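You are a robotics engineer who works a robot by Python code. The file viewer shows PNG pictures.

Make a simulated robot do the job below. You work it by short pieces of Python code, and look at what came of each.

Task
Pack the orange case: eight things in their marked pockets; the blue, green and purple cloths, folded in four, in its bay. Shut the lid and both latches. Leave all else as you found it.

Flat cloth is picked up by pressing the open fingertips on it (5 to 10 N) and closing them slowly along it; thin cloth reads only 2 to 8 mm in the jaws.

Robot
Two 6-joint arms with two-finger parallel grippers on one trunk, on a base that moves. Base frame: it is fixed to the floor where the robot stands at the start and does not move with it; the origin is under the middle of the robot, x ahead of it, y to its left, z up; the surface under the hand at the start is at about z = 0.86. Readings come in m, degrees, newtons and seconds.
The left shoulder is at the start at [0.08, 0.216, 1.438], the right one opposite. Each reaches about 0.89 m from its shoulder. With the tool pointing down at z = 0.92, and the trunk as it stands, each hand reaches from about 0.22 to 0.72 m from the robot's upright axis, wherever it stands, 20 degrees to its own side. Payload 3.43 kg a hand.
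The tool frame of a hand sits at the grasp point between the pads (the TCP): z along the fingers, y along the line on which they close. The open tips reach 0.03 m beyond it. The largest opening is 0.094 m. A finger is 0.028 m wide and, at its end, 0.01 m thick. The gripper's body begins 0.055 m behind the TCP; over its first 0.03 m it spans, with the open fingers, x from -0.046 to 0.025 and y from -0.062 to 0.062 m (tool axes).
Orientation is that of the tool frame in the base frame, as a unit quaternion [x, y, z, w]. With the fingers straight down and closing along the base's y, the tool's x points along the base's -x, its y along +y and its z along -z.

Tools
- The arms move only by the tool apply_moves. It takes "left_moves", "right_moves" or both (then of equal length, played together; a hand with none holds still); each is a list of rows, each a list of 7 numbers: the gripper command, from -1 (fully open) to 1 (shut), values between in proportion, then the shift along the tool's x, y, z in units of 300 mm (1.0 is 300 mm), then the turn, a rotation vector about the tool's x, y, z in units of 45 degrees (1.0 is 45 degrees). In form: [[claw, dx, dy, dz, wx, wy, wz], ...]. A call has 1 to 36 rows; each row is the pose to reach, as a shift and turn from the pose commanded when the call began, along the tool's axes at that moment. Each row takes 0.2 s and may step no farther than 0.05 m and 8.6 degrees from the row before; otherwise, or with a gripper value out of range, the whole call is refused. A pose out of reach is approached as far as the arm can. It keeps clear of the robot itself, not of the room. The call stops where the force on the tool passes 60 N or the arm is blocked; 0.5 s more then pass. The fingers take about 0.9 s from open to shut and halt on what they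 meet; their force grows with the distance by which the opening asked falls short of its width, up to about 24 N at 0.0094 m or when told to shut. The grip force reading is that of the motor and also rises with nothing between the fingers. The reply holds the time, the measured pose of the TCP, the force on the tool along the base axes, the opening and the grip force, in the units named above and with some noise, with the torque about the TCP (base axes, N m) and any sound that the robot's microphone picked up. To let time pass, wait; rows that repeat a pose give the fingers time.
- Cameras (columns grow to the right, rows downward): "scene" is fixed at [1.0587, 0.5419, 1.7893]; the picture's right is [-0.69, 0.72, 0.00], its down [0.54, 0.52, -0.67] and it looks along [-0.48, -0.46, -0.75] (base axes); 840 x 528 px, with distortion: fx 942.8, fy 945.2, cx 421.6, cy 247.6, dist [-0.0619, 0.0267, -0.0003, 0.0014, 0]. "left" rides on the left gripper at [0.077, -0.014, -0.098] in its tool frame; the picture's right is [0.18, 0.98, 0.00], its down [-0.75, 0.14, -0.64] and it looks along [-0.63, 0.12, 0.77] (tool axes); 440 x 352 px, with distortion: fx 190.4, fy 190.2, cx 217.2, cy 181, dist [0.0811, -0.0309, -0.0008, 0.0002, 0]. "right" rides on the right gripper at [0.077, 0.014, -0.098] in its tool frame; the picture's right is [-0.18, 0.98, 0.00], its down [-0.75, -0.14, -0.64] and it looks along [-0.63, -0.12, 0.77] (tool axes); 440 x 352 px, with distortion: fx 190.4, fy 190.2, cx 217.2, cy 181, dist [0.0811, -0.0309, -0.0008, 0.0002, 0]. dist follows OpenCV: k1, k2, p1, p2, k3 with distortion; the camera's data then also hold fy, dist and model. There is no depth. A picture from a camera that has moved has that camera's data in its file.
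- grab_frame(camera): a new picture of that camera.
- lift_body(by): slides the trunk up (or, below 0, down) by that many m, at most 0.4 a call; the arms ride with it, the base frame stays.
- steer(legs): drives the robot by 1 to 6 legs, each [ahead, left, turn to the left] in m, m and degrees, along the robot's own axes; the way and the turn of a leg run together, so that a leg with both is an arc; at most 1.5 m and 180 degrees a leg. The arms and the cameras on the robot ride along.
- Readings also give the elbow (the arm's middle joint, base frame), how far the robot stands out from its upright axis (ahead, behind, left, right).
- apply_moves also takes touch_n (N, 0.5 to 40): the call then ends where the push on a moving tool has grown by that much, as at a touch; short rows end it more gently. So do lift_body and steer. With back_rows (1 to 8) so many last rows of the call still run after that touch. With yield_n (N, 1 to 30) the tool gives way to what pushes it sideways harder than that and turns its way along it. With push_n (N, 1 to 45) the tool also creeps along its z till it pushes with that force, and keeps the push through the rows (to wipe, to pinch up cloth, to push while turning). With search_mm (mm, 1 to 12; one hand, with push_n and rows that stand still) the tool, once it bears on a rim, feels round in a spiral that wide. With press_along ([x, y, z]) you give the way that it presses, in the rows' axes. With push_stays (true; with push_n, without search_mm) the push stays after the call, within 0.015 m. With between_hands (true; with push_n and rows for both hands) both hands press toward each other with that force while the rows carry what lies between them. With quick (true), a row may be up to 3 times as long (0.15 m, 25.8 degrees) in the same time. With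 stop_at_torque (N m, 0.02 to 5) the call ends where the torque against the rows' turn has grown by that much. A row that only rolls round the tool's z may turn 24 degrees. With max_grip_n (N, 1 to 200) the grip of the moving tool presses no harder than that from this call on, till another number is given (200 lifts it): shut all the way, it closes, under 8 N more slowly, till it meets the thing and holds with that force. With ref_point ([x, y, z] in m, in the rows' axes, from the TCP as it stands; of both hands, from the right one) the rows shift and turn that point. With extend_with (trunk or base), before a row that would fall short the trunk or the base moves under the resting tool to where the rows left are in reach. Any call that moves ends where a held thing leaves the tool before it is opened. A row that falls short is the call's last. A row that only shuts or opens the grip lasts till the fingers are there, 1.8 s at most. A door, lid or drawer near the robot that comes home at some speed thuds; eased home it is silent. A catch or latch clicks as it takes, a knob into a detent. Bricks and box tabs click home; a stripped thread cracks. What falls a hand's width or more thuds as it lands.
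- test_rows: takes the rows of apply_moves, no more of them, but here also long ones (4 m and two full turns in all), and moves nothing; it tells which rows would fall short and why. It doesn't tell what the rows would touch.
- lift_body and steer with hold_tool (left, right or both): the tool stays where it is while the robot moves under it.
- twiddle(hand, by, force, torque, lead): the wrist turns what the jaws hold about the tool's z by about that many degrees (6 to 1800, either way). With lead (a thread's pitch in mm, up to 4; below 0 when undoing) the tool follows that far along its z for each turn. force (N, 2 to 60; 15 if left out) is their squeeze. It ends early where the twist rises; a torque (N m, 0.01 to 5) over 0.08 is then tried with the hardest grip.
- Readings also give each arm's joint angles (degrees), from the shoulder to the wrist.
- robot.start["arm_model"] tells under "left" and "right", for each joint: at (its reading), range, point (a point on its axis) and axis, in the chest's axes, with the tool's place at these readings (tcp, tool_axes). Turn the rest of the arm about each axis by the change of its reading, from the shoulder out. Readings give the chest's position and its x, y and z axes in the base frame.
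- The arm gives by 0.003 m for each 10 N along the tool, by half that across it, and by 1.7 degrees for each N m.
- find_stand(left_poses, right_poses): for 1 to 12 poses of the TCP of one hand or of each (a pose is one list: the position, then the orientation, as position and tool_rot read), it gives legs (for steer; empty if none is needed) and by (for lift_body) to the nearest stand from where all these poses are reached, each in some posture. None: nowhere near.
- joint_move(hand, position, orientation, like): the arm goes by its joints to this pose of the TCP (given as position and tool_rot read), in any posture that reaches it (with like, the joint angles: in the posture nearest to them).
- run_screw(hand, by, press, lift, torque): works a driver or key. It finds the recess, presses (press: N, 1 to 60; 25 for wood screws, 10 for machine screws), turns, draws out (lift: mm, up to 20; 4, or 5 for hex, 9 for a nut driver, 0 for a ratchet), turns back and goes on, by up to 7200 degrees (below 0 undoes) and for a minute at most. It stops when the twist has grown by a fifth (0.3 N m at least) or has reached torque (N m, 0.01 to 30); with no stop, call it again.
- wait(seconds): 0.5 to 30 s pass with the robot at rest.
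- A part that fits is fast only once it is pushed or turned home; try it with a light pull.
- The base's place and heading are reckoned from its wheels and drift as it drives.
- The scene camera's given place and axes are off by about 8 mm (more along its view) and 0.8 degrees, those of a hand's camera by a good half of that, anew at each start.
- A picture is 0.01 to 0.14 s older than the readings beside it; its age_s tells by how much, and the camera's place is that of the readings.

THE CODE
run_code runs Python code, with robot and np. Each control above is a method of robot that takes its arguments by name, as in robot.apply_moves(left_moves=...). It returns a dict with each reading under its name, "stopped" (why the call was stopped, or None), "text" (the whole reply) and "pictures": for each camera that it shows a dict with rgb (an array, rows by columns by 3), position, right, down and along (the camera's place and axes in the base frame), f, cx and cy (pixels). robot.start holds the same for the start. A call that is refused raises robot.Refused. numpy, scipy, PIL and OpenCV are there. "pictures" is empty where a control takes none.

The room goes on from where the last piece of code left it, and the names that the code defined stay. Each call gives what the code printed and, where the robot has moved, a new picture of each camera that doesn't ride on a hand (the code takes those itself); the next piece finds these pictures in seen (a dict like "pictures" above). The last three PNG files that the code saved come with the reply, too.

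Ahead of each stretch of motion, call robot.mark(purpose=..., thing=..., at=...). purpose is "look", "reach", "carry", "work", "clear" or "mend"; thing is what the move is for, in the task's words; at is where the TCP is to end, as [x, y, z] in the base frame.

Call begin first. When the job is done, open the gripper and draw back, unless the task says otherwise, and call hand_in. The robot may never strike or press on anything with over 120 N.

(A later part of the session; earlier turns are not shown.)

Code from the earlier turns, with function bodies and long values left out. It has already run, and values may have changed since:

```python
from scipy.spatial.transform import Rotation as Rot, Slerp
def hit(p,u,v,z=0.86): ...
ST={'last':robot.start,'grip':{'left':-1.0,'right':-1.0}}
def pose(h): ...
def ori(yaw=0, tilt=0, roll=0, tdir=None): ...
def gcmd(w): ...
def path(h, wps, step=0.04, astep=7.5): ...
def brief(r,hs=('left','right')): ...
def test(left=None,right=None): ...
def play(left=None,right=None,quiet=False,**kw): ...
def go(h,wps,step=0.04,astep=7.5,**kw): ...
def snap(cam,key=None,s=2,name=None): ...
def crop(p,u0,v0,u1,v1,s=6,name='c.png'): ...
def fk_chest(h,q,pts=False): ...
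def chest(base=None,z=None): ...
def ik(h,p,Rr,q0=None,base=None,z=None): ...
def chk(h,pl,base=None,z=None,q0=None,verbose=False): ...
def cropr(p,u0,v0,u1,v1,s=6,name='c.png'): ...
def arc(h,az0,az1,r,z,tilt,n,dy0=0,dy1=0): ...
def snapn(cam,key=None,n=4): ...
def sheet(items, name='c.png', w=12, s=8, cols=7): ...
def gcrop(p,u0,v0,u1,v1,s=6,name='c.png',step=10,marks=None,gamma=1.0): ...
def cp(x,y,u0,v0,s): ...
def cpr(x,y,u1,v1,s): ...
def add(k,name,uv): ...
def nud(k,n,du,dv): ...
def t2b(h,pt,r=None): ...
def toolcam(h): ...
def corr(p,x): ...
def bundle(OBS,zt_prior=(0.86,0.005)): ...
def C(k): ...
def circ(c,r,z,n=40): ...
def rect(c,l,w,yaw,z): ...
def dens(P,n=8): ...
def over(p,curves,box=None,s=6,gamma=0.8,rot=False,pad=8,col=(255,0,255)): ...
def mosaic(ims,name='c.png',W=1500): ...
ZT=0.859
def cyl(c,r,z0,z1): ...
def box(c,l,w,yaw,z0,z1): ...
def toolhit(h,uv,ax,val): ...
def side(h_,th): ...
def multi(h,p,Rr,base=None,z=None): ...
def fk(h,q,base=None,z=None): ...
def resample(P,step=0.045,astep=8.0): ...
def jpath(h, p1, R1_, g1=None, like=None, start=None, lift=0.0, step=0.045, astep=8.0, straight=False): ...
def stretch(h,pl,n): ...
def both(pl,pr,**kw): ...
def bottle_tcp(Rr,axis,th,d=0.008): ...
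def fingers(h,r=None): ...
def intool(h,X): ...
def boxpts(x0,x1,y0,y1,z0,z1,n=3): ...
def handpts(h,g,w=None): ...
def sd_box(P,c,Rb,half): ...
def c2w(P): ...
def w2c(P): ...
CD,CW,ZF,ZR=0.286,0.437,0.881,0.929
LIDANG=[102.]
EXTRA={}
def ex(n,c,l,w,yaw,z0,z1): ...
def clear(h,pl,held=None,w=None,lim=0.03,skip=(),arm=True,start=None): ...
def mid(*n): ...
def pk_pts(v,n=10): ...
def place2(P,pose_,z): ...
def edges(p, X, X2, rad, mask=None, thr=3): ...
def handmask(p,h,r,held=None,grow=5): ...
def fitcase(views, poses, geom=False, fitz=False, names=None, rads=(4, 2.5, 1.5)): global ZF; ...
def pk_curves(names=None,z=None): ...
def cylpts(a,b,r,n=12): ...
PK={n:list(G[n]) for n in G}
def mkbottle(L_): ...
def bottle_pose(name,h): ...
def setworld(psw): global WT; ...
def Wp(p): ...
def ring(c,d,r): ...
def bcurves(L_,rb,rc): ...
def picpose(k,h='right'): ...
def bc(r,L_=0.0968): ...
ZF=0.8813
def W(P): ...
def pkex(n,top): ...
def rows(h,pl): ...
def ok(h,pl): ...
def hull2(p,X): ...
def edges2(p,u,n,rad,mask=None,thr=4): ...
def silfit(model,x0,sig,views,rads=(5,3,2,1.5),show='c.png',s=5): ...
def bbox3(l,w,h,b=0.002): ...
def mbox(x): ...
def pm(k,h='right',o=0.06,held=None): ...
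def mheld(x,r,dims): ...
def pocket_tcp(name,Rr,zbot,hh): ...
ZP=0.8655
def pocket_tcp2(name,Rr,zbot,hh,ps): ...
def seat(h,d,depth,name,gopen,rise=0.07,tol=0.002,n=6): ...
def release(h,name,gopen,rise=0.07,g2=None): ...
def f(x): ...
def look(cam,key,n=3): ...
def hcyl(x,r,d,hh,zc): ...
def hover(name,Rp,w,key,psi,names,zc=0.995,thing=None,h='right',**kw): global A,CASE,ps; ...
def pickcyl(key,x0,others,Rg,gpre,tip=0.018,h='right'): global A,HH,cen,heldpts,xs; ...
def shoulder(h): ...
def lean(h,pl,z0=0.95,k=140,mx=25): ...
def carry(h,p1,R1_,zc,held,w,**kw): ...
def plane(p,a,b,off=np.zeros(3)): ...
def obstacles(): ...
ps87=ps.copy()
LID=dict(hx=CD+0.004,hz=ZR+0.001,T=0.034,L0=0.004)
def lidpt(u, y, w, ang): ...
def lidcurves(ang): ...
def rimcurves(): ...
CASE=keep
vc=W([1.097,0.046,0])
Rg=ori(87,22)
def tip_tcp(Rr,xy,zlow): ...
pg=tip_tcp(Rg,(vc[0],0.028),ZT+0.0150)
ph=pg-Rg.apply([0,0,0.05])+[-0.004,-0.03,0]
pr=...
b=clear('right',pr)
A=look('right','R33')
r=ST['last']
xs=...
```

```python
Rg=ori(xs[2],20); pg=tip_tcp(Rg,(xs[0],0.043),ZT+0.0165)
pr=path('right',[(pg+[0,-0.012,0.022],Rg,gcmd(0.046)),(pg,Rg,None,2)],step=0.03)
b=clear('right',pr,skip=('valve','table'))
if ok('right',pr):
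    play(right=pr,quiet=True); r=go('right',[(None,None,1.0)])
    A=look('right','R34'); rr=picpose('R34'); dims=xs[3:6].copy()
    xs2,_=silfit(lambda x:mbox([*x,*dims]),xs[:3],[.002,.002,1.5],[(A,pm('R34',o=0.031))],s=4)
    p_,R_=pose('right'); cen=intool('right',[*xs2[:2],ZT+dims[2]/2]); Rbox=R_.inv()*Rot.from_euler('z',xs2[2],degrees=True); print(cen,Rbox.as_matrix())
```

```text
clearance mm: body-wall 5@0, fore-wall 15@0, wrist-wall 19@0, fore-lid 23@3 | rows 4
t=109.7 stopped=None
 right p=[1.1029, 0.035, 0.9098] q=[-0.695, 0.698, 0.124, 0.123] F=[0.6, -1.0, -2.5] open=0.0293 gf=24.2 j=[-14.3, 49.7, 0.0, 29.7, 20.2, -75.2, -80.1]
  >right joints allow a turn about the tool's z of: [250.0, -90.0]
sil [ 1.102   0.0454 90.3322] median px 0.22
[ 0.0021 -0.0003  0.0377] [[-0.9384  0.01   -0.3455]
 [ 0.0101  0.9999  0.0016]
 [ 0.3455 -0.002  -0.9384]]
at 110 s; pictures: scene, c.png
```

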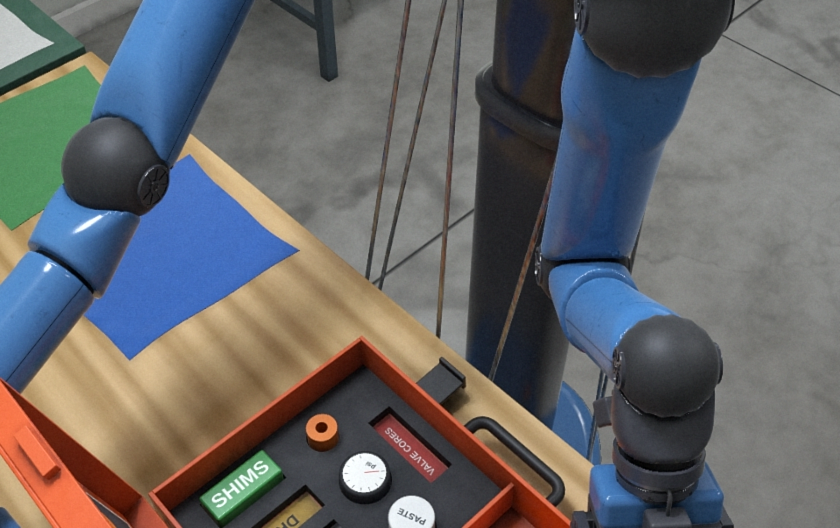

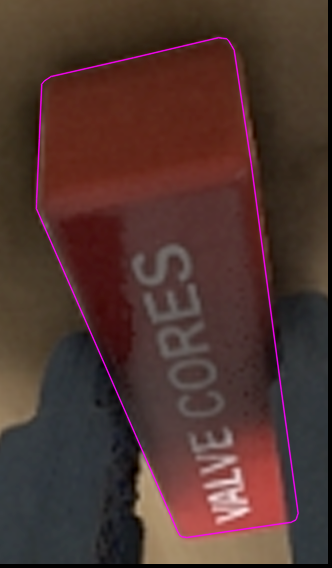

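```python
EXTRA.pop('valve',None)
th=np.degrees(np.arcsin(Rbox.as_matrix()[2,0])); Rbox=ori(0,th).inv(); cen[1]=-0.0001; HH=dims[2]
heldpts=Rbox.apply(boxpts(-.0495,.0495,-.0148,.0148,-HH/2,HH/2,5))+cen
Rp=ori(ps87[0][2]+90,th)
p=pocket_tcp2('valve',Rp,ZF+0.006,HH,ps87[0]); p0,R0_=pose('right')
pr=path('right',[(p0+[-0.002,-0.01,0.025],None),([1.085,-0.06,0.965],None),([1.0,-0.09,0.985],ori(87,20,tdir=75)),([0.86,-0.06,1.003],ori(87,21,tdir=50)),([0.73,0.09,1.003],ori(87,23,tdir=65)),(p+[0.004,-0.005,0.055],ori(87,22,tdir=80)),(p+[0,0,0.025],Rp),(p,Rp)],step=0.047)
b=clear('right',pr,heldpts,0.0295,skip=('table','wall'))
if ok('right',pr) and min([d for d,i in b.values()]+[1])>0.002:
    robot.mark(purpose='carry',thing='valve cores',at=list(map(float,p-[0,0,0.021])))
    play(right=pr); A=look('right','R35'); rr=picpose('R35'); m=handmask(A,'right',ST['last'],heldpts)
    ps,_,z=fitcase([(A,0,m)],[ps87[0]],names=['valve','drift']); B=Wp(look('scene','S12',6))
    xh,i0=silfit(lambda x:t2b('right',(Rot.from_euler('y',x[2],degrees=True)*Rbox).apply(bbox3(*dims))+cen+[x[0],x[1],0],rr),[0,0,0],[.002,.001,2],[(A,pm('R35',o=0.031))],show=None)
    d=place2(np.array([PK['valve'][:2]]),ps[0],0)[0]-t2b('right',cen+Rbox.apply([0,0,-HH/2])); print('offset',d)
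    old=CASE; CASE=dict(o=ps[0][:2],yaw=ps[0][2]); i1=over(A,pk_curves(['valve','drift']),box=(0,0,440,230),s=2,gamma=0.6); CASE=old
    mosaic([i1,over(B,[c2w(rect(PK['valve'],.0296,.099,0,d[2]*-1))],s=6,pad=12,gamma=0.6)])
```

```text
clearance mm: fing-front 3@17, held-foam 6@17, fing-latches 12@17, fing-gauge_in 16@17, held-front 16@16, held-rightw 19@10, held-latches 20@17, fing-foam 24@17, held-gauge_in 24@17, held-paste_in 27@17 | rows 18
t=113.8 stopped=None
 right p=[0.6983, 0.1524, 0.9364] q=[-0.676, 0.716, 0.119, 0.128] F=[-0.7, -0.2, -2.4] open=0.0289 gf=24.3 j=[-56.3, -3.8, 0.0, 116.7, 9.9, -95.2, -28.0]
  >right joints allow a turn about the tool's z of: [200.0, -140.0]
fit: n 30 median px 0.08 poses [[ 0.6549  0.045  -2.9892]] z 0.8813
sil [-0.0002  0.0001 -1.1106] median px 0.14
offset [-0.0009 -0.0009 -0.8856]
at 114 s; pictures: scene, c.png
```

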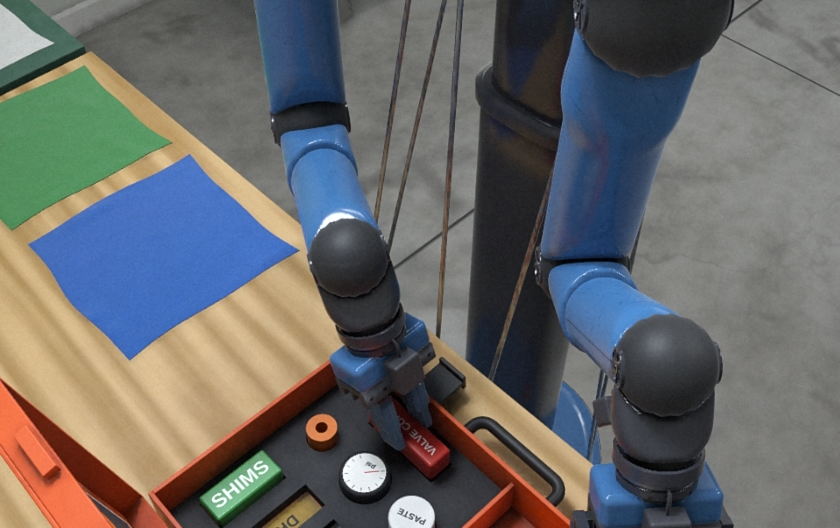

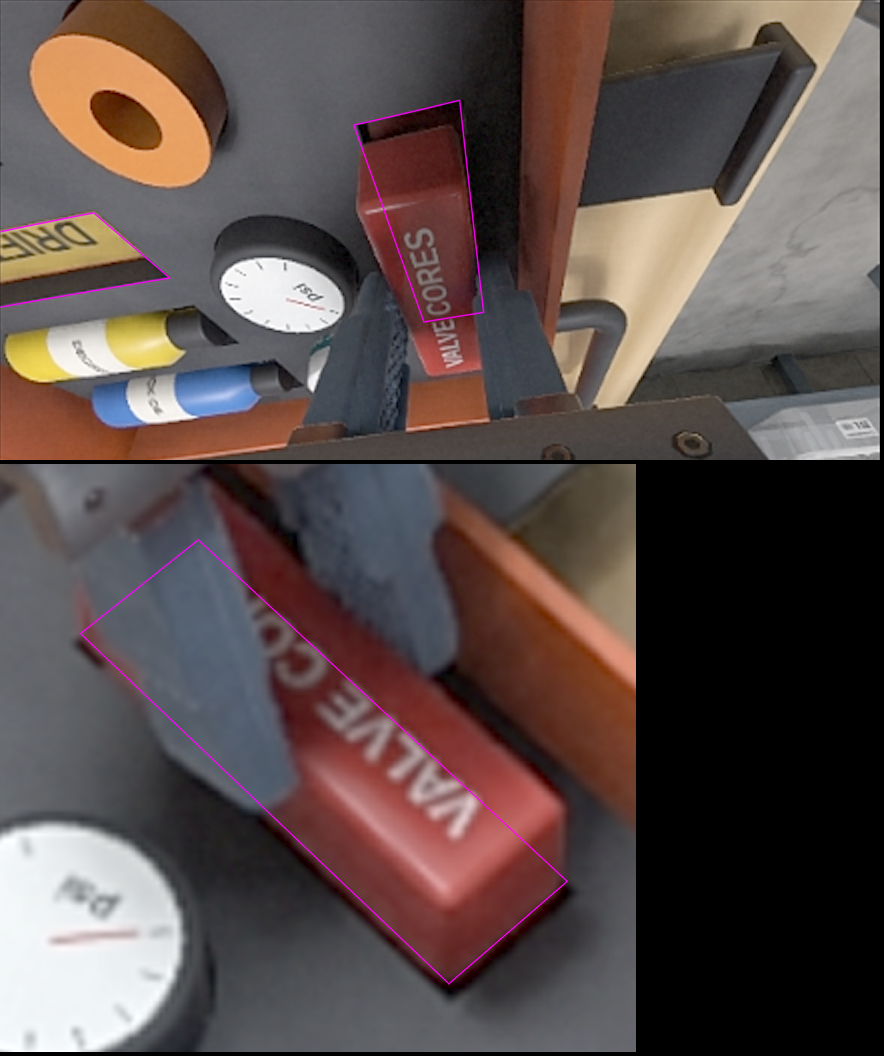

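```python
seat('right',[-0.0005,-0.0005,0],0.0186,'valve cores',gcmd(0.0335),rise=0.065)
A=look('right','R36');mosaic([over(A,pk_curves(['valve']),box=(0,0,440,230),s=2)])
```

```text
t=115.3 stopped=stopped in row 5 (right hand): the force on the tool changed by as much as was asked; the commanded pose now lies on the row's line, as far along as the tool got
 right p=[0.6974, 0.1521, 0.9317] q=[-0.676, 0.716, 0.119, 0.128] F=[0.7, -0.1, -2.0] open=0.0289 gf=24.0 j=[-56.5, -4.1, 0.0, 116.2, 9.9, -94.4, -28.1]
  >right joints allow a turn about the tool's z of: [200.0, -140.0]
  >stopped in row 5 (right hand): the force on the tool changed by as much as was asked; the commanded pose now lies on the row's line, as far along as the tool got
at 115 s; pictures: scene, c.png
```

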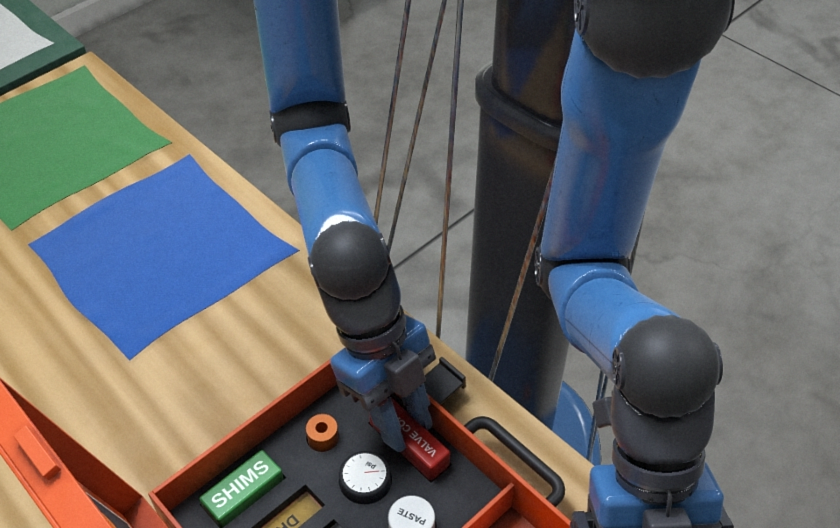

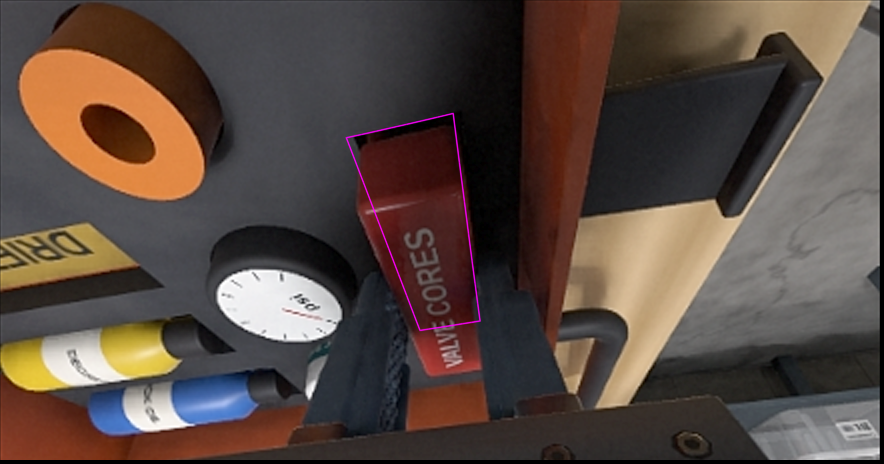

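```python
B=Wp(look('scene','S13',8)); rr=picpose('R36'); m=handmask(A,'right',ST['last'],heldpts)
ps,_,z=fitcase([(A,0,m)],[ps87[0]],names=['valve','drift'])
xh,i0=silfit(lambda x:t2b('right',(Rot.from_euler('yz',x[2:4],degrees=True)*Rbox).apply(bbox3(*dims))+cen+[x[0],x[1],0],rr),[0,0,0,0],[.002,.001,2,1],[(A,pm('R36',o=0.031))],show=None)
print(place2(np.array([PK['valve'][:2]]),ps[0],0)[0]-t2b('right',cen+[xh[0],xh[1],0]+Rbox.apply([0,0,-HH/2])), (pose('right')[1]*Rbox).as_euler('zyx',degrees=True))
no=[c2w([[0,0,0],[0,0,0.001]])]
mosaic([over(B,no,box=(360,390,460,490),s=7,gamma=0.5),over(A,no,box=(165,45,250,130),s=8,gamma=0.4)])
```

```text
fit: n 20 median px 0.07 poses [[ 0.6552  0.0453 -3.0009]] z 0.8813
sil [-0.0003  0.0001 -1.1416  0.009 ] median px 0.19
[ 0.0004 -0.0005 -0.8811] [86.6373 -0.0981 -0.0879]
at 115 s; pictures: c.png
```

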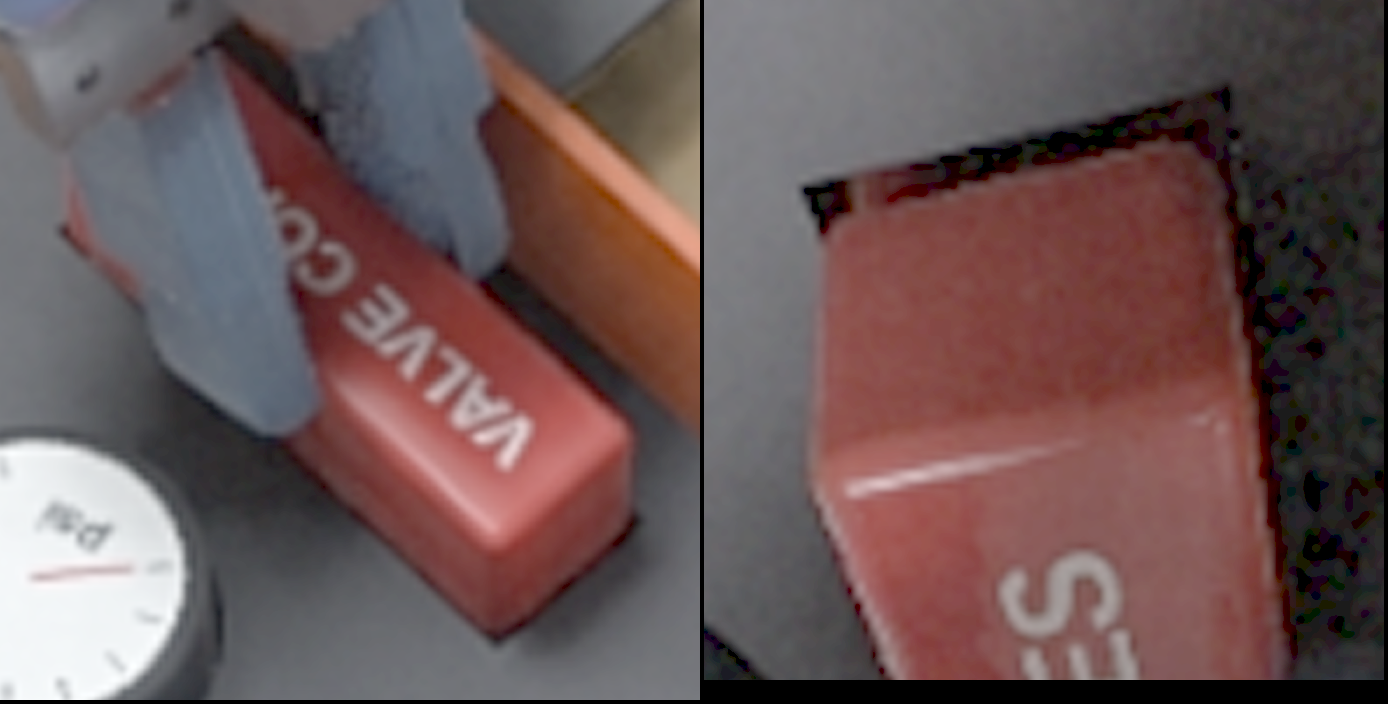

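```python
def w2cp(P,ps_): return Rot.from_euler('z',-ps_[2],degrees=True).apply(np.array(P,float)-[*ps_[:2],0])
print('wall inner top',[w2cp(hit(A,*cp(*xy,0,0,2),ZR),ps[0]) for xy in ((575,30),(558,180),(547,290))])
print('finger step',w2cp(t2b('right',[[.0136,.0145+.0008+.0139,0.001],[-.0136,.0145+.0008+.0139,0.001]]),ps[0]))
print('box corners',w2cp(t2b('right',(Rot.from_euler('y',xh[2],degrees=True)*Rbox).apply([[sx*.0495,sy*.0148,-HH/2] for sx in (1,-1) for sy in (1,-1)])+cen+[xh[0],xh[1],0]),ps[0]), 'pocket',rect(PK['valve'],PK['valve'][2],PK['valve'][3],0,0)[:4,:2])
mosaic([over(A,[t2b('right',[[.0136,.0292,0.001],[-.0136,.0292,0.001]])],box=(220,60,320,200),s=6,gamma=0.45),over(B,[c2w(rect(PK['valve'],PK['valve'][2],PK['valve'][3],0,ZF))],box=(360,390,460,490),s=8,gamma=0.5)])
```

```text
wall inner top [array([0.0027, 0.0354, 0.929 ]), array([0.0026, 0.0595, 0.929 ]), array([0.0021, 0.0938, 0.929 ])]
finger step [[0.0063 0.0958 0.9262]
 [0.0065 0.1213 0.9356]]
box corners [[0.0212 0.1691 0.882 ]
 [0.0508 0.1689 0.882 ]
 [0.0206 0.0702 0.8801]
 [0.0502 0.07   0.8802]] pocket [[0.0522 0.1698]
 [0.0522 0.0677]
 [0.0201 0.0677]
 [0.0201 0.1698]]
at 115 s; pictures: c.png
```

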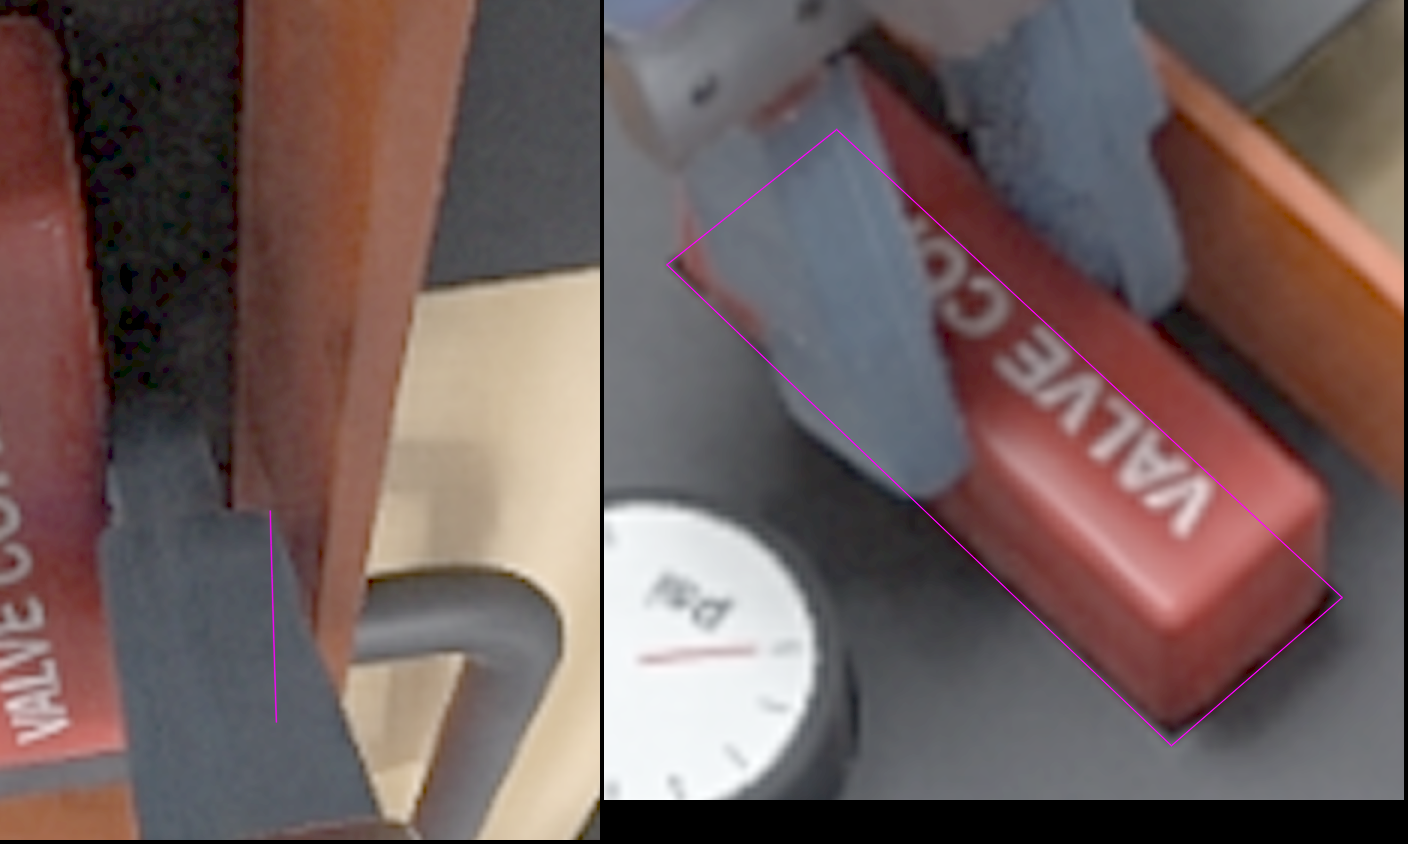

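```python
p0,R0_=pose('right'); R1_=Rot.from_euler('z',0.35,degrees=True)*R0_; d=np.array([0.0008,-0.0008,0])
r=go('right',[(p0+d+[0,0,0.0015],R1_),(p0+d-[0,0,0.004],R1_,None,2),(p0+d-[0,0,0.0142],R1_,None,2)],touch_n=6)
if p0[2]-pose('right')[0][2]>0.012: release('right','valve cores',gcmd(0.0335),0.065)
A=look('right','R37');mosaic([over(A,pk_curves(['valve']),box=(0,0,440,230),s=2)])
```

```text
t=116.5 stopped=stopped in row 4 (right hand): the force on the tool changed by as much as was asked; the commanded pose now lies on the row's line, as far along as the tool got
 right p=[0.6978, 0.1508, 0.9318] q=[-0.678, 0.714, 0.119, 0.126] F=[-2.1, 0.0, -0.8] open=0.0289 gf=24.1 j=[-56.1, -4.2, 0.0, 116.2, 10.1, -94.6, -28.8]
  >right joints allow a turn about the tool's z of: [200.0, -140.0]
  >stopped in row 4 (right hand): the force on the tool changed by as much as was asked; the commanded pose now lies on the row's line, as far along as the tool got
at 117 s; pictures: scene, c.png
```

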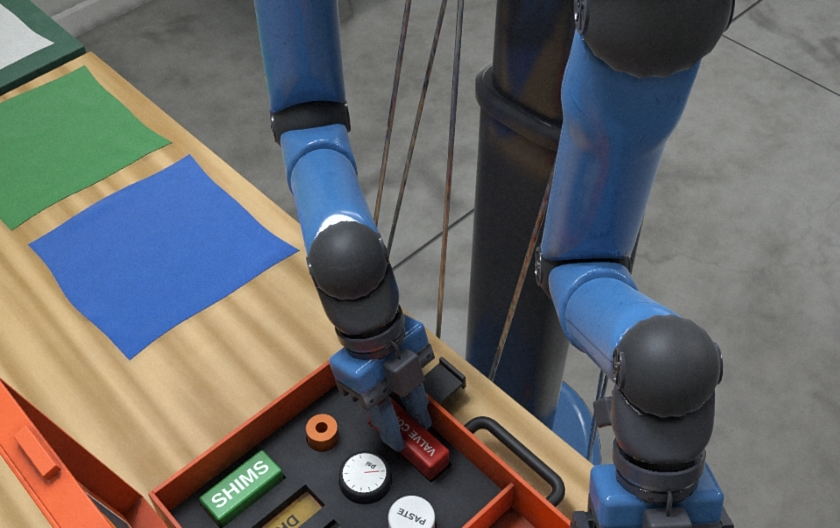

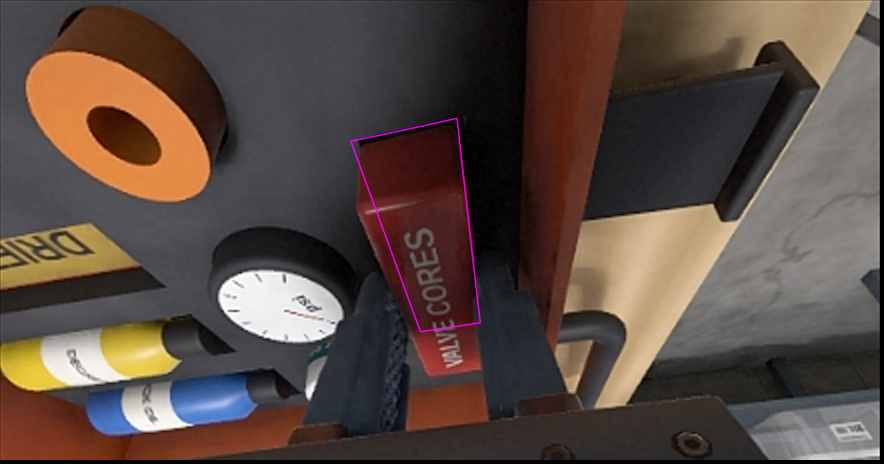

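```python
B=Wp(look('scene','S14',8)); A=look('right','R37',8); rr=picpose('R37'); m=handmask(A,'right',ST['last'],heldpts)
ps,_,z=fitcase([(A,0,m)],[ps87[0]],names=['valve','drift'])
xh,i0=silfit(lambda x:t2b('right',(Rot.from_euler('yz',x[2:4],degrees=True)*Rbox).apply(bbox3(*dims))+cen+[x[0],x[1],0],rr),[0,0,0,0],[.002,.001,2,1],[(A,pm('R37',o=0.031))],show=None)
print('box corners',w2cp(t2b('right',(Rot.from_euler('y',xh[2],degrees=True)*Rbox).apply([[sx*.0495,sy*.0148,-HH/2] for sx in (1,-1) for sy in (1,-1)])+cen+[xh[0],xh[1],0]),ps[0]))
print(ST['last']['right_moment'])
mosaic([over(B,no,box=(360,390,460,490),s=7,gamma=0.5),over(A,no,box=(165,45,250,130),s=8,gamma=0.4)])
```

```text
fit: n 20 median px 0.07 poses [[ 0.6551  0.0447 -2.9422]] z 0.8813
sil [-0.0003  0.0001 -1.1033  0.0405] median px 0.19
box corners [[0.0216 0.1683 0.8818]
 [0.0512 0.1683 0.8818]
 [0.0217 0.0693 0.8801]
 [0.0513 0.0693 0.8802]]
[-0.09, -0.21, -0.08]
at 117 s; pictures: c.png
```

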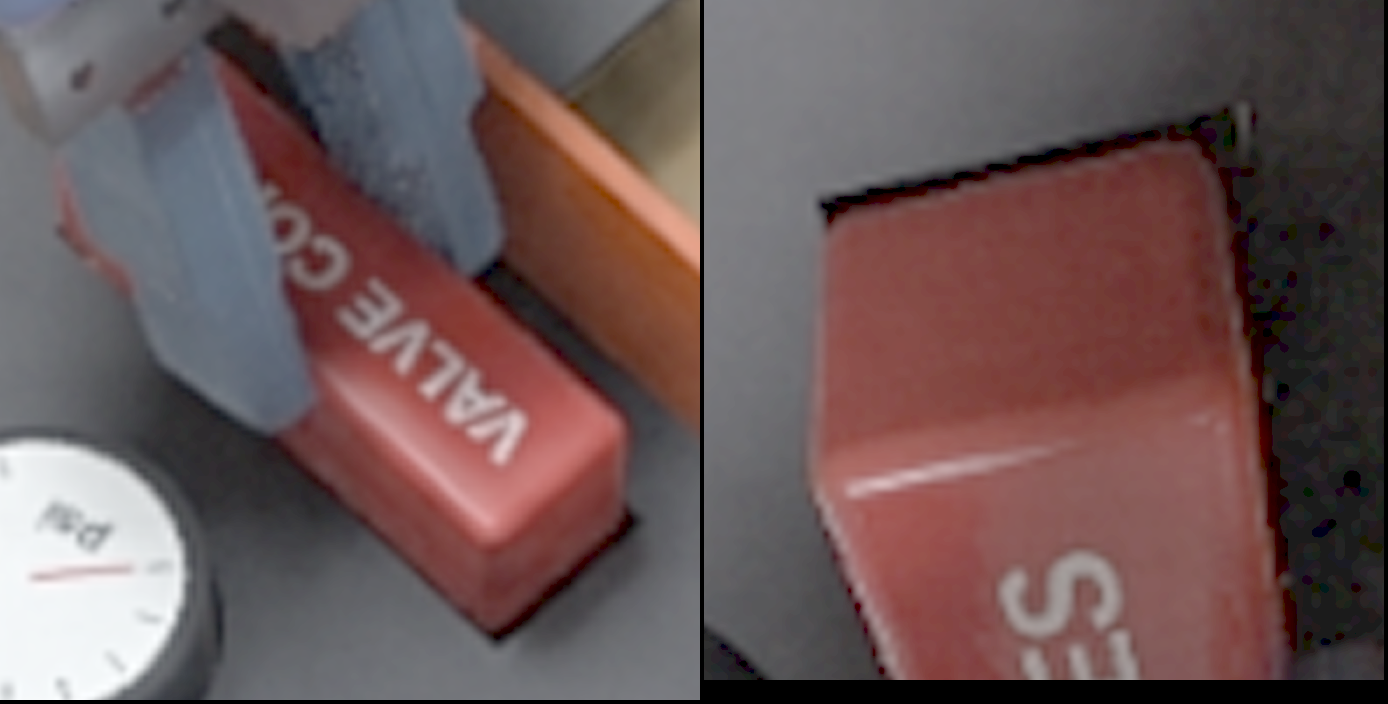

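```python
release('right','valve cores',gcmd(0.0335),0.055)
A=look('right','R38');B=Wp(look('scene','S15',4))
mosaic([over(A,pk_curves(['valve']),box=(0,0,440,230),s=2),over(B,[c2w(rect(PK['valve'],.0296,.099,0,ZP+.0295))],s=5,pad=12,gamma=0.6)])
```

```text
t=118.8 stopped=None
 right p=[0.6978, 0.1497, 0.987] q=[-0.678, 0.714, 0.118, 0.127] F=[0.1, -1.1, -1.5] open=0.0331 gf=0.0 j=[-56.1, -1.2, 0.0, 123.6, 10.4, -104.8, -27.0]
  >right joints allow a turn about the tool's z of: [200.0, -140.0]
at 119 s; pictures: scene, c.png
```

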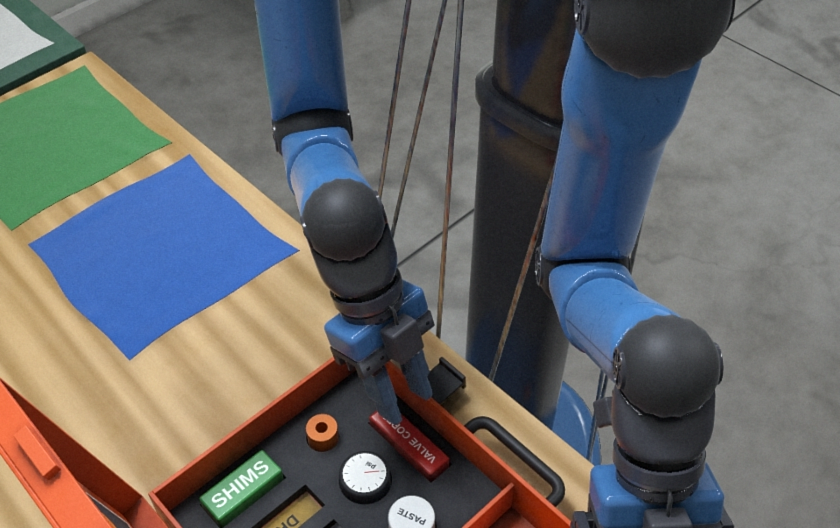

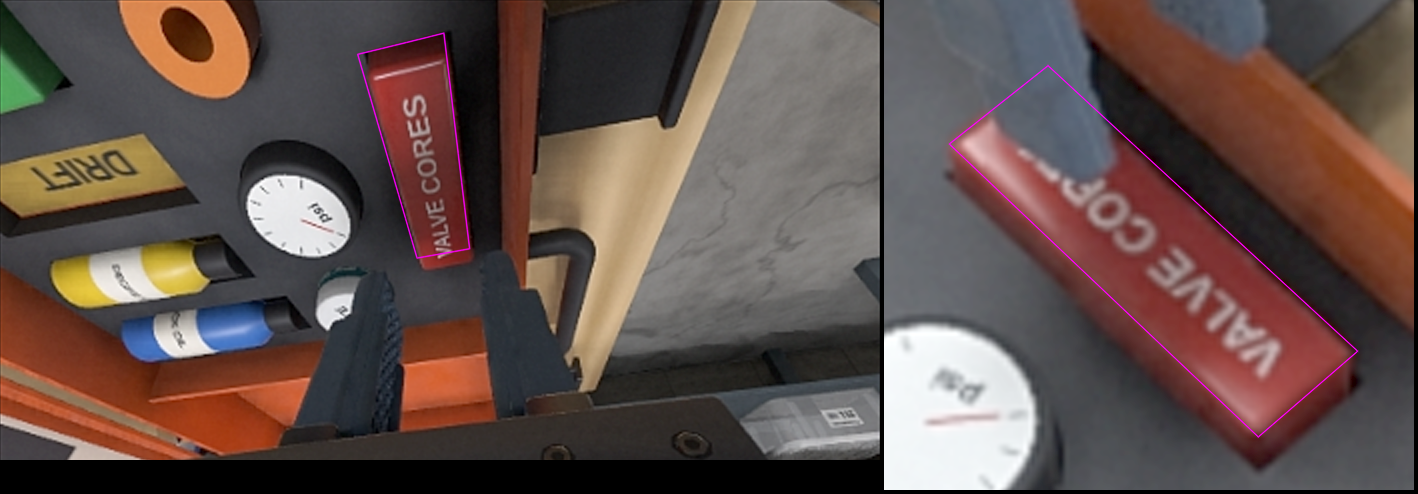

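```python
pkex('valve',0.896)
def handpts(h,g,w=None):
    o=(1-g)/2*0.047
    if w is not None: o=max(o,w/2)
    bw=max(0.047,o+0.018); P={}
    P['fing']=np.vstack([boxpts(-.014,.014,s*o,s*(o+.0105),0.003,0.03) for s in (1,-1)]+[boxpts(-.014,.014,s*o,s*(o+.02),-0.055,0.0,4) for s in (1,-1)])
    P['body']=np.vstack([boxpts(-.025,.025,-bw,bw,-0.085,-0.055,5),boxpts(-.046,-.02,-.02,.02,-0.1,-0.055),boxpts(-.03,.035,-.056,.056,-0.115,-0.085,4)])
    cy=-0.014 if h=='left' else 0.014
    P['cam']=boxpts(0.06,0.103,cy-.02,cy+.02,-0.13,-0.085)
    a=np.linspace(0,2*np.pi,12,endpoint=False)
    P['wrist']=np.vstack([np.c_[r*np.cos(a),r*np.sin(a),np.full(12,z)] for r,z in ((.04,-.125),(.042,-.16),(.05,-.2),(.04,-.24))])
    return P
def lidpose(ang,u=0.22,y=-0.008,w=0.015):
    a=np.radians(ang); ud=np.array([-np.cos(a),0,np.sin(a)]); z=np.array([0,1.,0]); x=-ud
    Rz=Rot.from_euler('z',CASE['yaw'],degrees=True)
    return c2w(lidpt(u,y,w,ang)),Rz*Rot.from_matrix(np.array([x,np.cross(z,x),z]).T)
p1,R1_=lidpose(103,y=-0.075)
pr,q1=jpath('right',p1,R1_,gcmd(0.056),like=[5,20,0,90,80,-90,-90],straight=True)
print(q1); b=clear('right',pr); ok('right',pr)
arcp=[(*lidpose(a),gcmd(0.05)) for a in np.linspace(103,13,13)]
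chk('right',arcp,q0=q1,verbose=True)
ok('right',pr+arcp)
sl=shoulder('left'); az=np.radians(76)
pl,ql=jpath('left',[sl[0]+0.33*np.cos(az),sl[1]+0.33*np.sin(az),1.06],ori(76,27)); print(ql); clear('left',pl); ok('left',pl)
for a in (20,40,60): LIDANG[0]=a; clear('left',pl[-1:],start=pl[-1],lim=0.1)
LIDANG[0]=103
```

```text
[  8.1079  22.1286   0.      85.1545  91.568  -95.0104 -59.6438]
clearance mm: fing-lid 7@7 | rows 10
[1.01  0.018 1.141] [  0.  22.   0.  86.  89. -87. -60.] 0.0
[0.982 0.02  1.148] [  0.  18.   0.  93.  89. -87. -64.] 0.0
[0.953 0.021 1.15 ] [ -0.  13.   0. 100.  89. -87. -69.] 0.0
[0.924 0.023 1.149] [ -0.   9.   0. 105.  89. -87. -75.] 0.0
[0.896 0.024 1.145] [ -1.   5.   0. 110.  89. -87. -82.] 0.0
[0.868 0.026 1.136] [ -1.  -0.   0. 114.  88. -87. -90.] 0.0
[0.842 0.027 1.125] [  -1.   -5.    0.  117.   88.  -86. -100.] 0.0
[0.817 0.029 1.109] [  -2.   -9.    0.  118.   89.  -86. -110.] 0.0
[0.795 0.03  1.091] [  -2.  -13.    0.  119.   89.  -85. -122.] 0.0
[0.775 0.031 1.07 ] [  -2.  -17.    0.  118.   89.  -85. -134.] 0.0
[0.759 0.032 1.047] [  -3.  -20.    0.  116.   89.  -84. -146.] 0.0
[0.745 0.032 1.021] [  -3.  -22.    0.  112.   90.  -84. -159.] 0.0
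[0.735 0.033 0.994] [  -3.  -23.    0.  108.   90.  -84. -171.] 0.0
right rows 13 max err 0.0000 at 12 qmin [  -3.  -23.    0.   86.   88.  -87. -171.] qmax [  0.  22.   0. 119.  90. -84. -60.]
[  76.1983   -7.3719    0.      143.4953    0.0004 -109.1095   -0.0253]
clearance mm: all > 30 | rows 4
clearance mm: fing-lid 68@0, body-lid 68@0 | rows 1
clearance mm: body-lid 98@0, fing-lid 99@0 | rows 1
clearance mm: all > 100 | rows 1
at 119 s; pictures: scene
```

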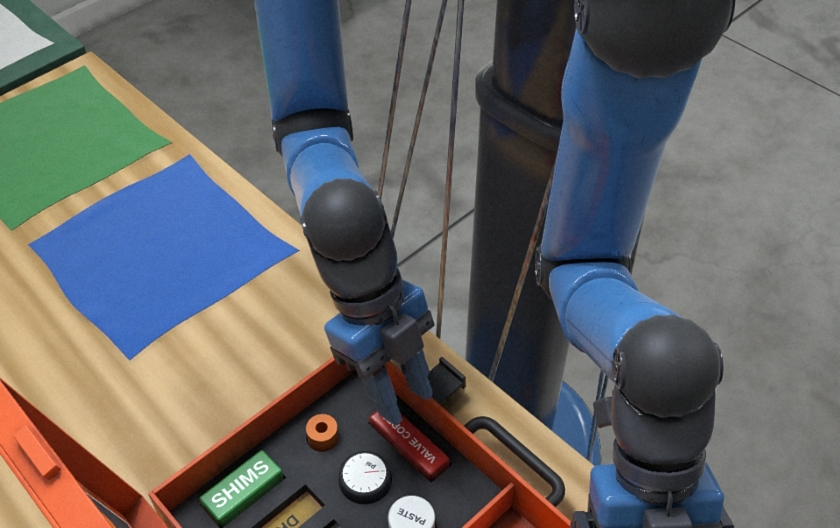

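```python
U=0.205
p1,R1_=lidpose(103,U,y=-0.07)
pr,q1=jpath('right',p1,R1_,gcmd(0.056),like=[5,20,0,90,80,-90,-60],straight=True)
n=len(pr); pr=[(p+np.array([-0.0,-0.055,0])*np.sin(np.pi*(i+1)/n),R_,g) for i,(p,R_,g) in enumerate(pr)]
def fix(h,pl,step=0.048,astep=8.4):
    P=[(*pose(h),ST['grip'][h])]+list(pl); return resample(P,step,astep)
pr=fix('right',pr); b=clear('right',pr)
chk('right',[(*lidpose(a,U),0) for a in np.linspace(103,16,13)],q0=q1)
LIDANG[0]=16; q=ik('left',[1.04,0.37,0.906],ori(0)); print(q); clear('left',[(np.array([1.04,0.37,0.906]),ori(0),0)],start=(np.array([1.04,0.37,0.95]),ori(0),0),lim=0.1,skip=('table',)); LIDANG[0]=103
if ok('right',pr) and min([d for d,i in b.values()]+[1])>0.02:
    robot.mark(purpose='reach',thing='lid (to get at the drift behind it)',at=list(map(float,lidpose(103,U)[0])))
    both(pl,pr); A=look('right','R39')
    mosaic([over(A,[c2w([lidpt(u,0,w,103) for u,w in ((0.28,0),(0.1,0),(0.1,0.03),(0.28,0.03))])]+fingers('right'),box=(0,0,440,230),s=3)])
```

```text
row 2 IK short 0.003 [ -20.    2.    0.  123.   42. -115.  -44.]
row 3 IK short 0.0099 [ -11.    5.    0.  118.   52. -115.  -47.]
row 4 IK short 0.01 [  -3.    8.    0.  112.   61. -115.  -49.]
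row 5 IK short 0.0024 [   2.   13.    0.  105.   69. -115.  -50.]
clearance mm: all > 30 | rows 10
right rows 13 max err 0.0000 at 12 qmin [  -3.  -20.    0.   84.   89.  -87. -166.] qmax [  0.  21.   0. 115.  90. -84. -62.]
(array([ 13.2967,  30.8908,   0.    ,  65.6454,  -0.0225, -96.5392,
       -13.1286]), 3.2019558403923434e-10)
clearance mm: cam-lid 16@0, fore-lid 21@0, body-lid 40@0, fing-lid 52@0, body-back 61@0, cam-back 62@0, fing-back 64@0, wrist-lid 72@0, body-leftw 74@0, fing-leftw 78@0, fing-divider 88@0, body-divider 91@0, fing-foam 97@0, cam-divider 98@0 | rows 1
right hand would fall short: row 4, 5 (row 4: joint 5 at its end (1 is at the shoulder); short by 0.049 m and 8.0 degrees; another posture of the arm reaches the last pose; with extend_with the robot looks for a place from which the rows are in reach)
at 119 s; pictures: scene
```

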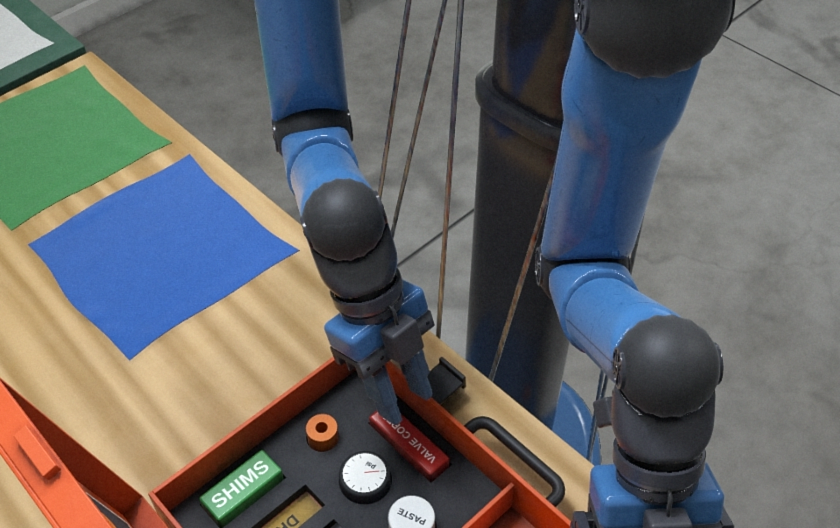

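```python
from scipy.interpolate import PchipInterpolator
def jvia(h,wps,like=None,step=0.046,astep=8.2,start=None):
    if start is None: p0,R0_=pose(h); g0=ST['grip'][h]; q=ik(h,p0,R0_)[0]
    else: p0,R0_,g0,q=start
    K=[(np.array(p0),R0_,g0)];Q=[q]
    for i,w in enumerate(wps):
        g=K[-1][2] if len(w)<3 or w[2] is None else w[2]
        q,e=ik(h,w[0],w[1],like[i] if like and like[i] is not None else q)
        if e>1e-3: print('via',i,'IK err',round(e,4),np.round(q))
        K.append((np.array(w[0],float),w[1],g));Q.append(q)
    Q=np.array(Q); t=np.r_[0,np.cumsum(np.abs(np.diff(Q,axis=0)).max(1)+5)]; sp=PchipInterpolator(t,Q)
    F=[fk(h,q) for q in Q]; dp=np.array([k[0]-f[0] for k,f in zip(K,F)]); dr=np.array([(k[1]*f[1].inv()).as_rotvec() for k,f in zip(K,F)]); P=[]
    for s in np.linspace(0,t[-1],40*len(wps)+1):
        a,B_=fk(h,sp(s)); P.append((a+[np.interp(s,t,dp[:,i]) for i in range(3)],Rot.from_rotvec([np.interp(s,t,dr[:,i]) for i in range(3)])*B_,float(np.interp(s,t,[k[2] for k in K]))))
    return resample(P,step,astep)
pr=jvia('right',[([0.86,-0.04,1.05],ori(87,56),gcmd(0.05)),(p1,R1_,gcmd(0.056))]); b=clear('right',pr)
if ok('right',pr) and min([d for d,i in b.values()]+[1])>0.02:
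    robot.mark(purpose='reach',thing='lid (to get at the drift behind it)',at=list(map(float,lidpose(103,U)[0])))
    both(pl,pr); A=look('right','R39')
    mosaic([over(A,[c2w([lidpt(u,0,w,103) for u,w in ((0.28,0),(0.1,0),(0.1,0.03),(0.28,0.03))])]+fingers('right'),box=(0,0,440,230),s=3)])
```

```text
clearance mm: all > 30 | rows 12
t=121.8 stopped=None
 left p=[0.5955, 0.5679, 1.0607] q=[-0.597, 0.767, 0.145, 0.184] F=[0.2, 0.7, -1.0] open=0.094 gf=0.1 j=[76.2, -7.3, 0.0, 143.6, -0.1, -109.2, -0.4]
 right p=[1.0038, -0.043, 1.1276] q=[-0.426, 0.565, 0.542, 0.455] F=[-1.3, -1.8, -4.2] open=0.0562 gf=0.2 j=[7.5, 21.3, 0.0, 84.0, 91.2, -94.5, -61.6]
  >left joints allow a turn about the tool's z of: [170.0, -170.0]
  >right joints allow a turn about the tool's z of: [230.0, -110.0]
at 122 s; pictures: scene, c.png
```

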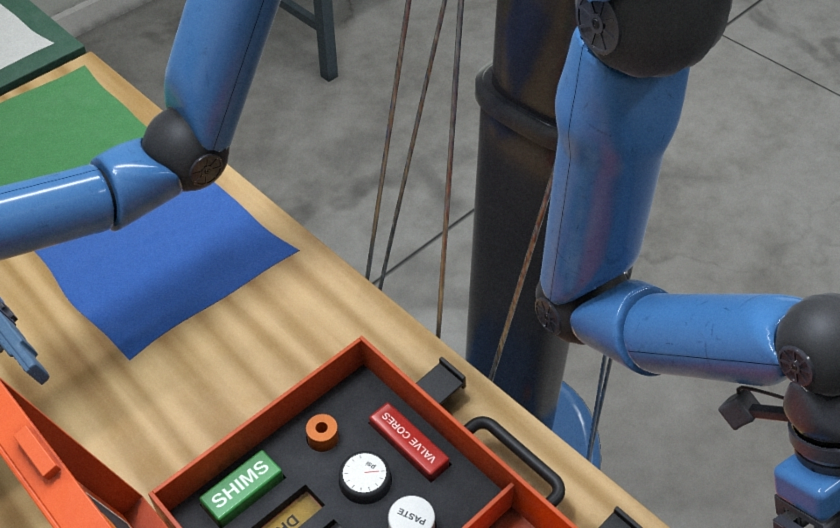

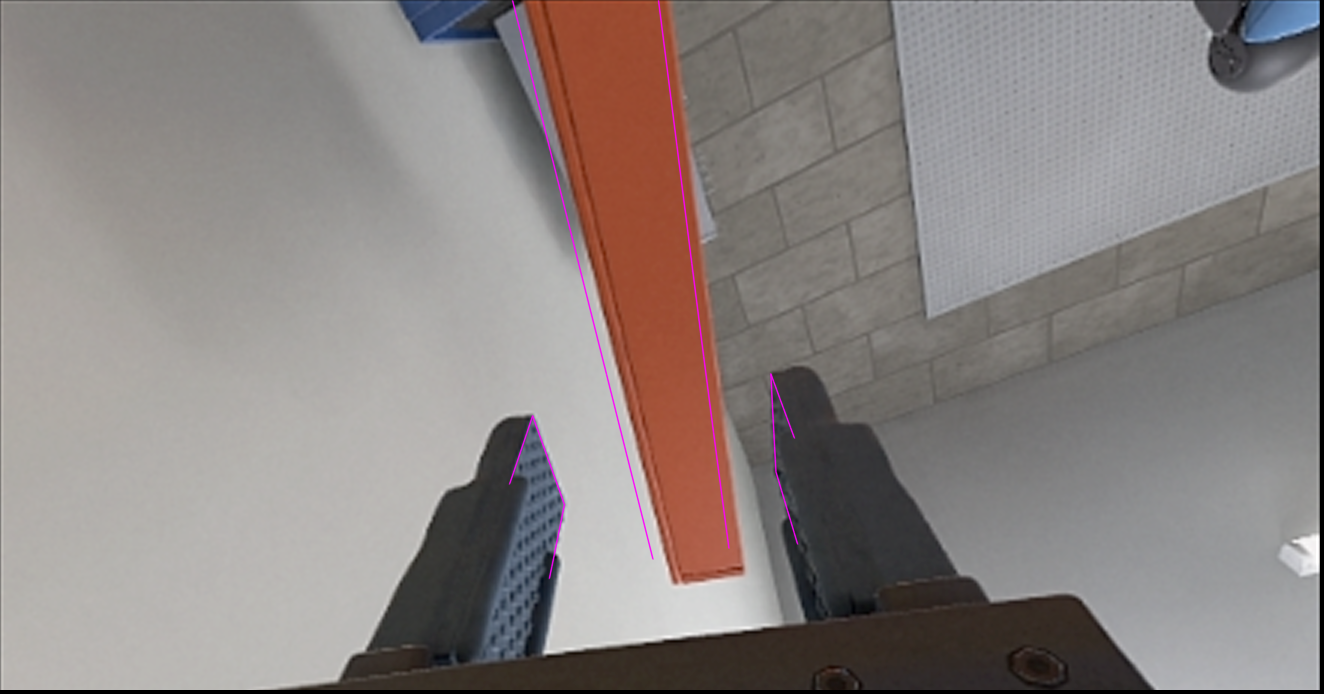

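```python
pl_=path('right',[(*lidpose(102,U,y=-0.04),gcmd(0.05)),(*lidpose(102,U,y=-0.006),gcmd(0.046),2)],step=0.035)
play(right=pl_,quiet=True)
robot.mark(purpose='work',thing='lid',at=list(map(float,lidpose(16,U)[0])))
angs=[102,100,96,91,85,78,71,64,57,50,43,36,30,24,20,17,16]
r=play(right=[(*lidpose(a,U,y=-0.006),gcmd(0.037)) for a in angs])
A=look('right','R40'); B=Wp(look('scene','S16'))
mosaic([over(A,[c2w([lidpt(u,0,w,16) for u,w in ((0.28,0),(0.13,0),(0.13,0.03),(0.28,0.03))])]+fingers('right'),box=(0,0,440,230),s=2)])
```

```text
t=126.9 stopped=None
 right p=[0.7527, 0.0342, 1.0006] q=[-0.695, 0.116, 0.077, 0.705] F=[0.2, -3.8, -6.9] open=0.0378 gf=2.2 j=[-3.6, -20.1, 0.0, 107.5, 90.7, -83.4, -166.9]
  >right joints allow a turn about the tool's z of: [330.0, 0.0]
at 127 s; pictures: scene, c.png
```

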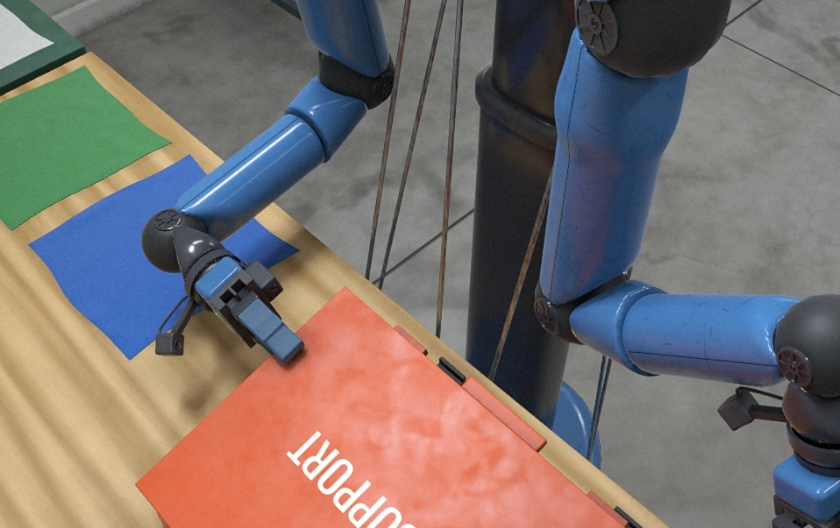

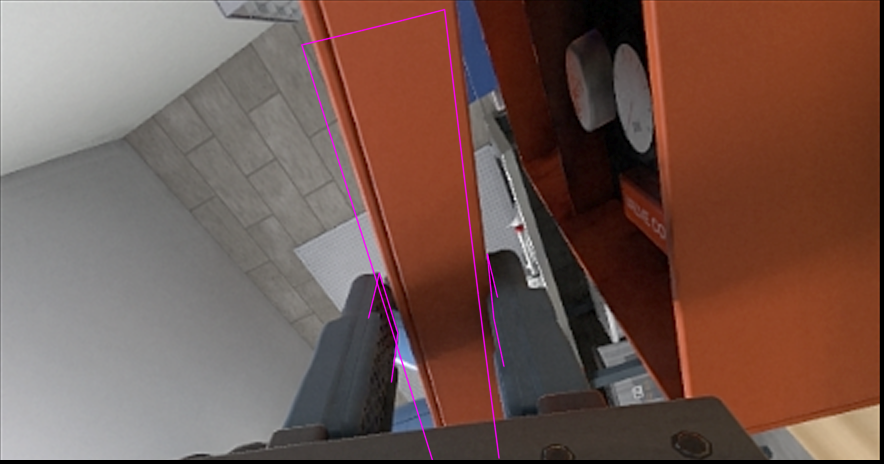

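```python
LIDANG[0]=15.
pl=jvia('left',[([0.80,0.55,1.07],ori(45,27),gcmd(0.075)),([0.97,0.45,1.04],ori(22,16),None),([1.035,0.38,1.01],ori(13,8),None)])
b=clear('left',pl,lim=0.04)
if ok('left',pl) and min([d for d,i in b.values()]+[1])>0.015:
    robot.mark(purpose='reach',thing='drift',at=[1.04,0.37,0.906])
    play(left=pl); A=look('left','L3'); cropr(A,0,0,440,260,3,'c.png')
```

```text
clearance mm: fore-lid -14@9, fing-lid 32@10 | rows 12
at 127 s; pictures: scene
```

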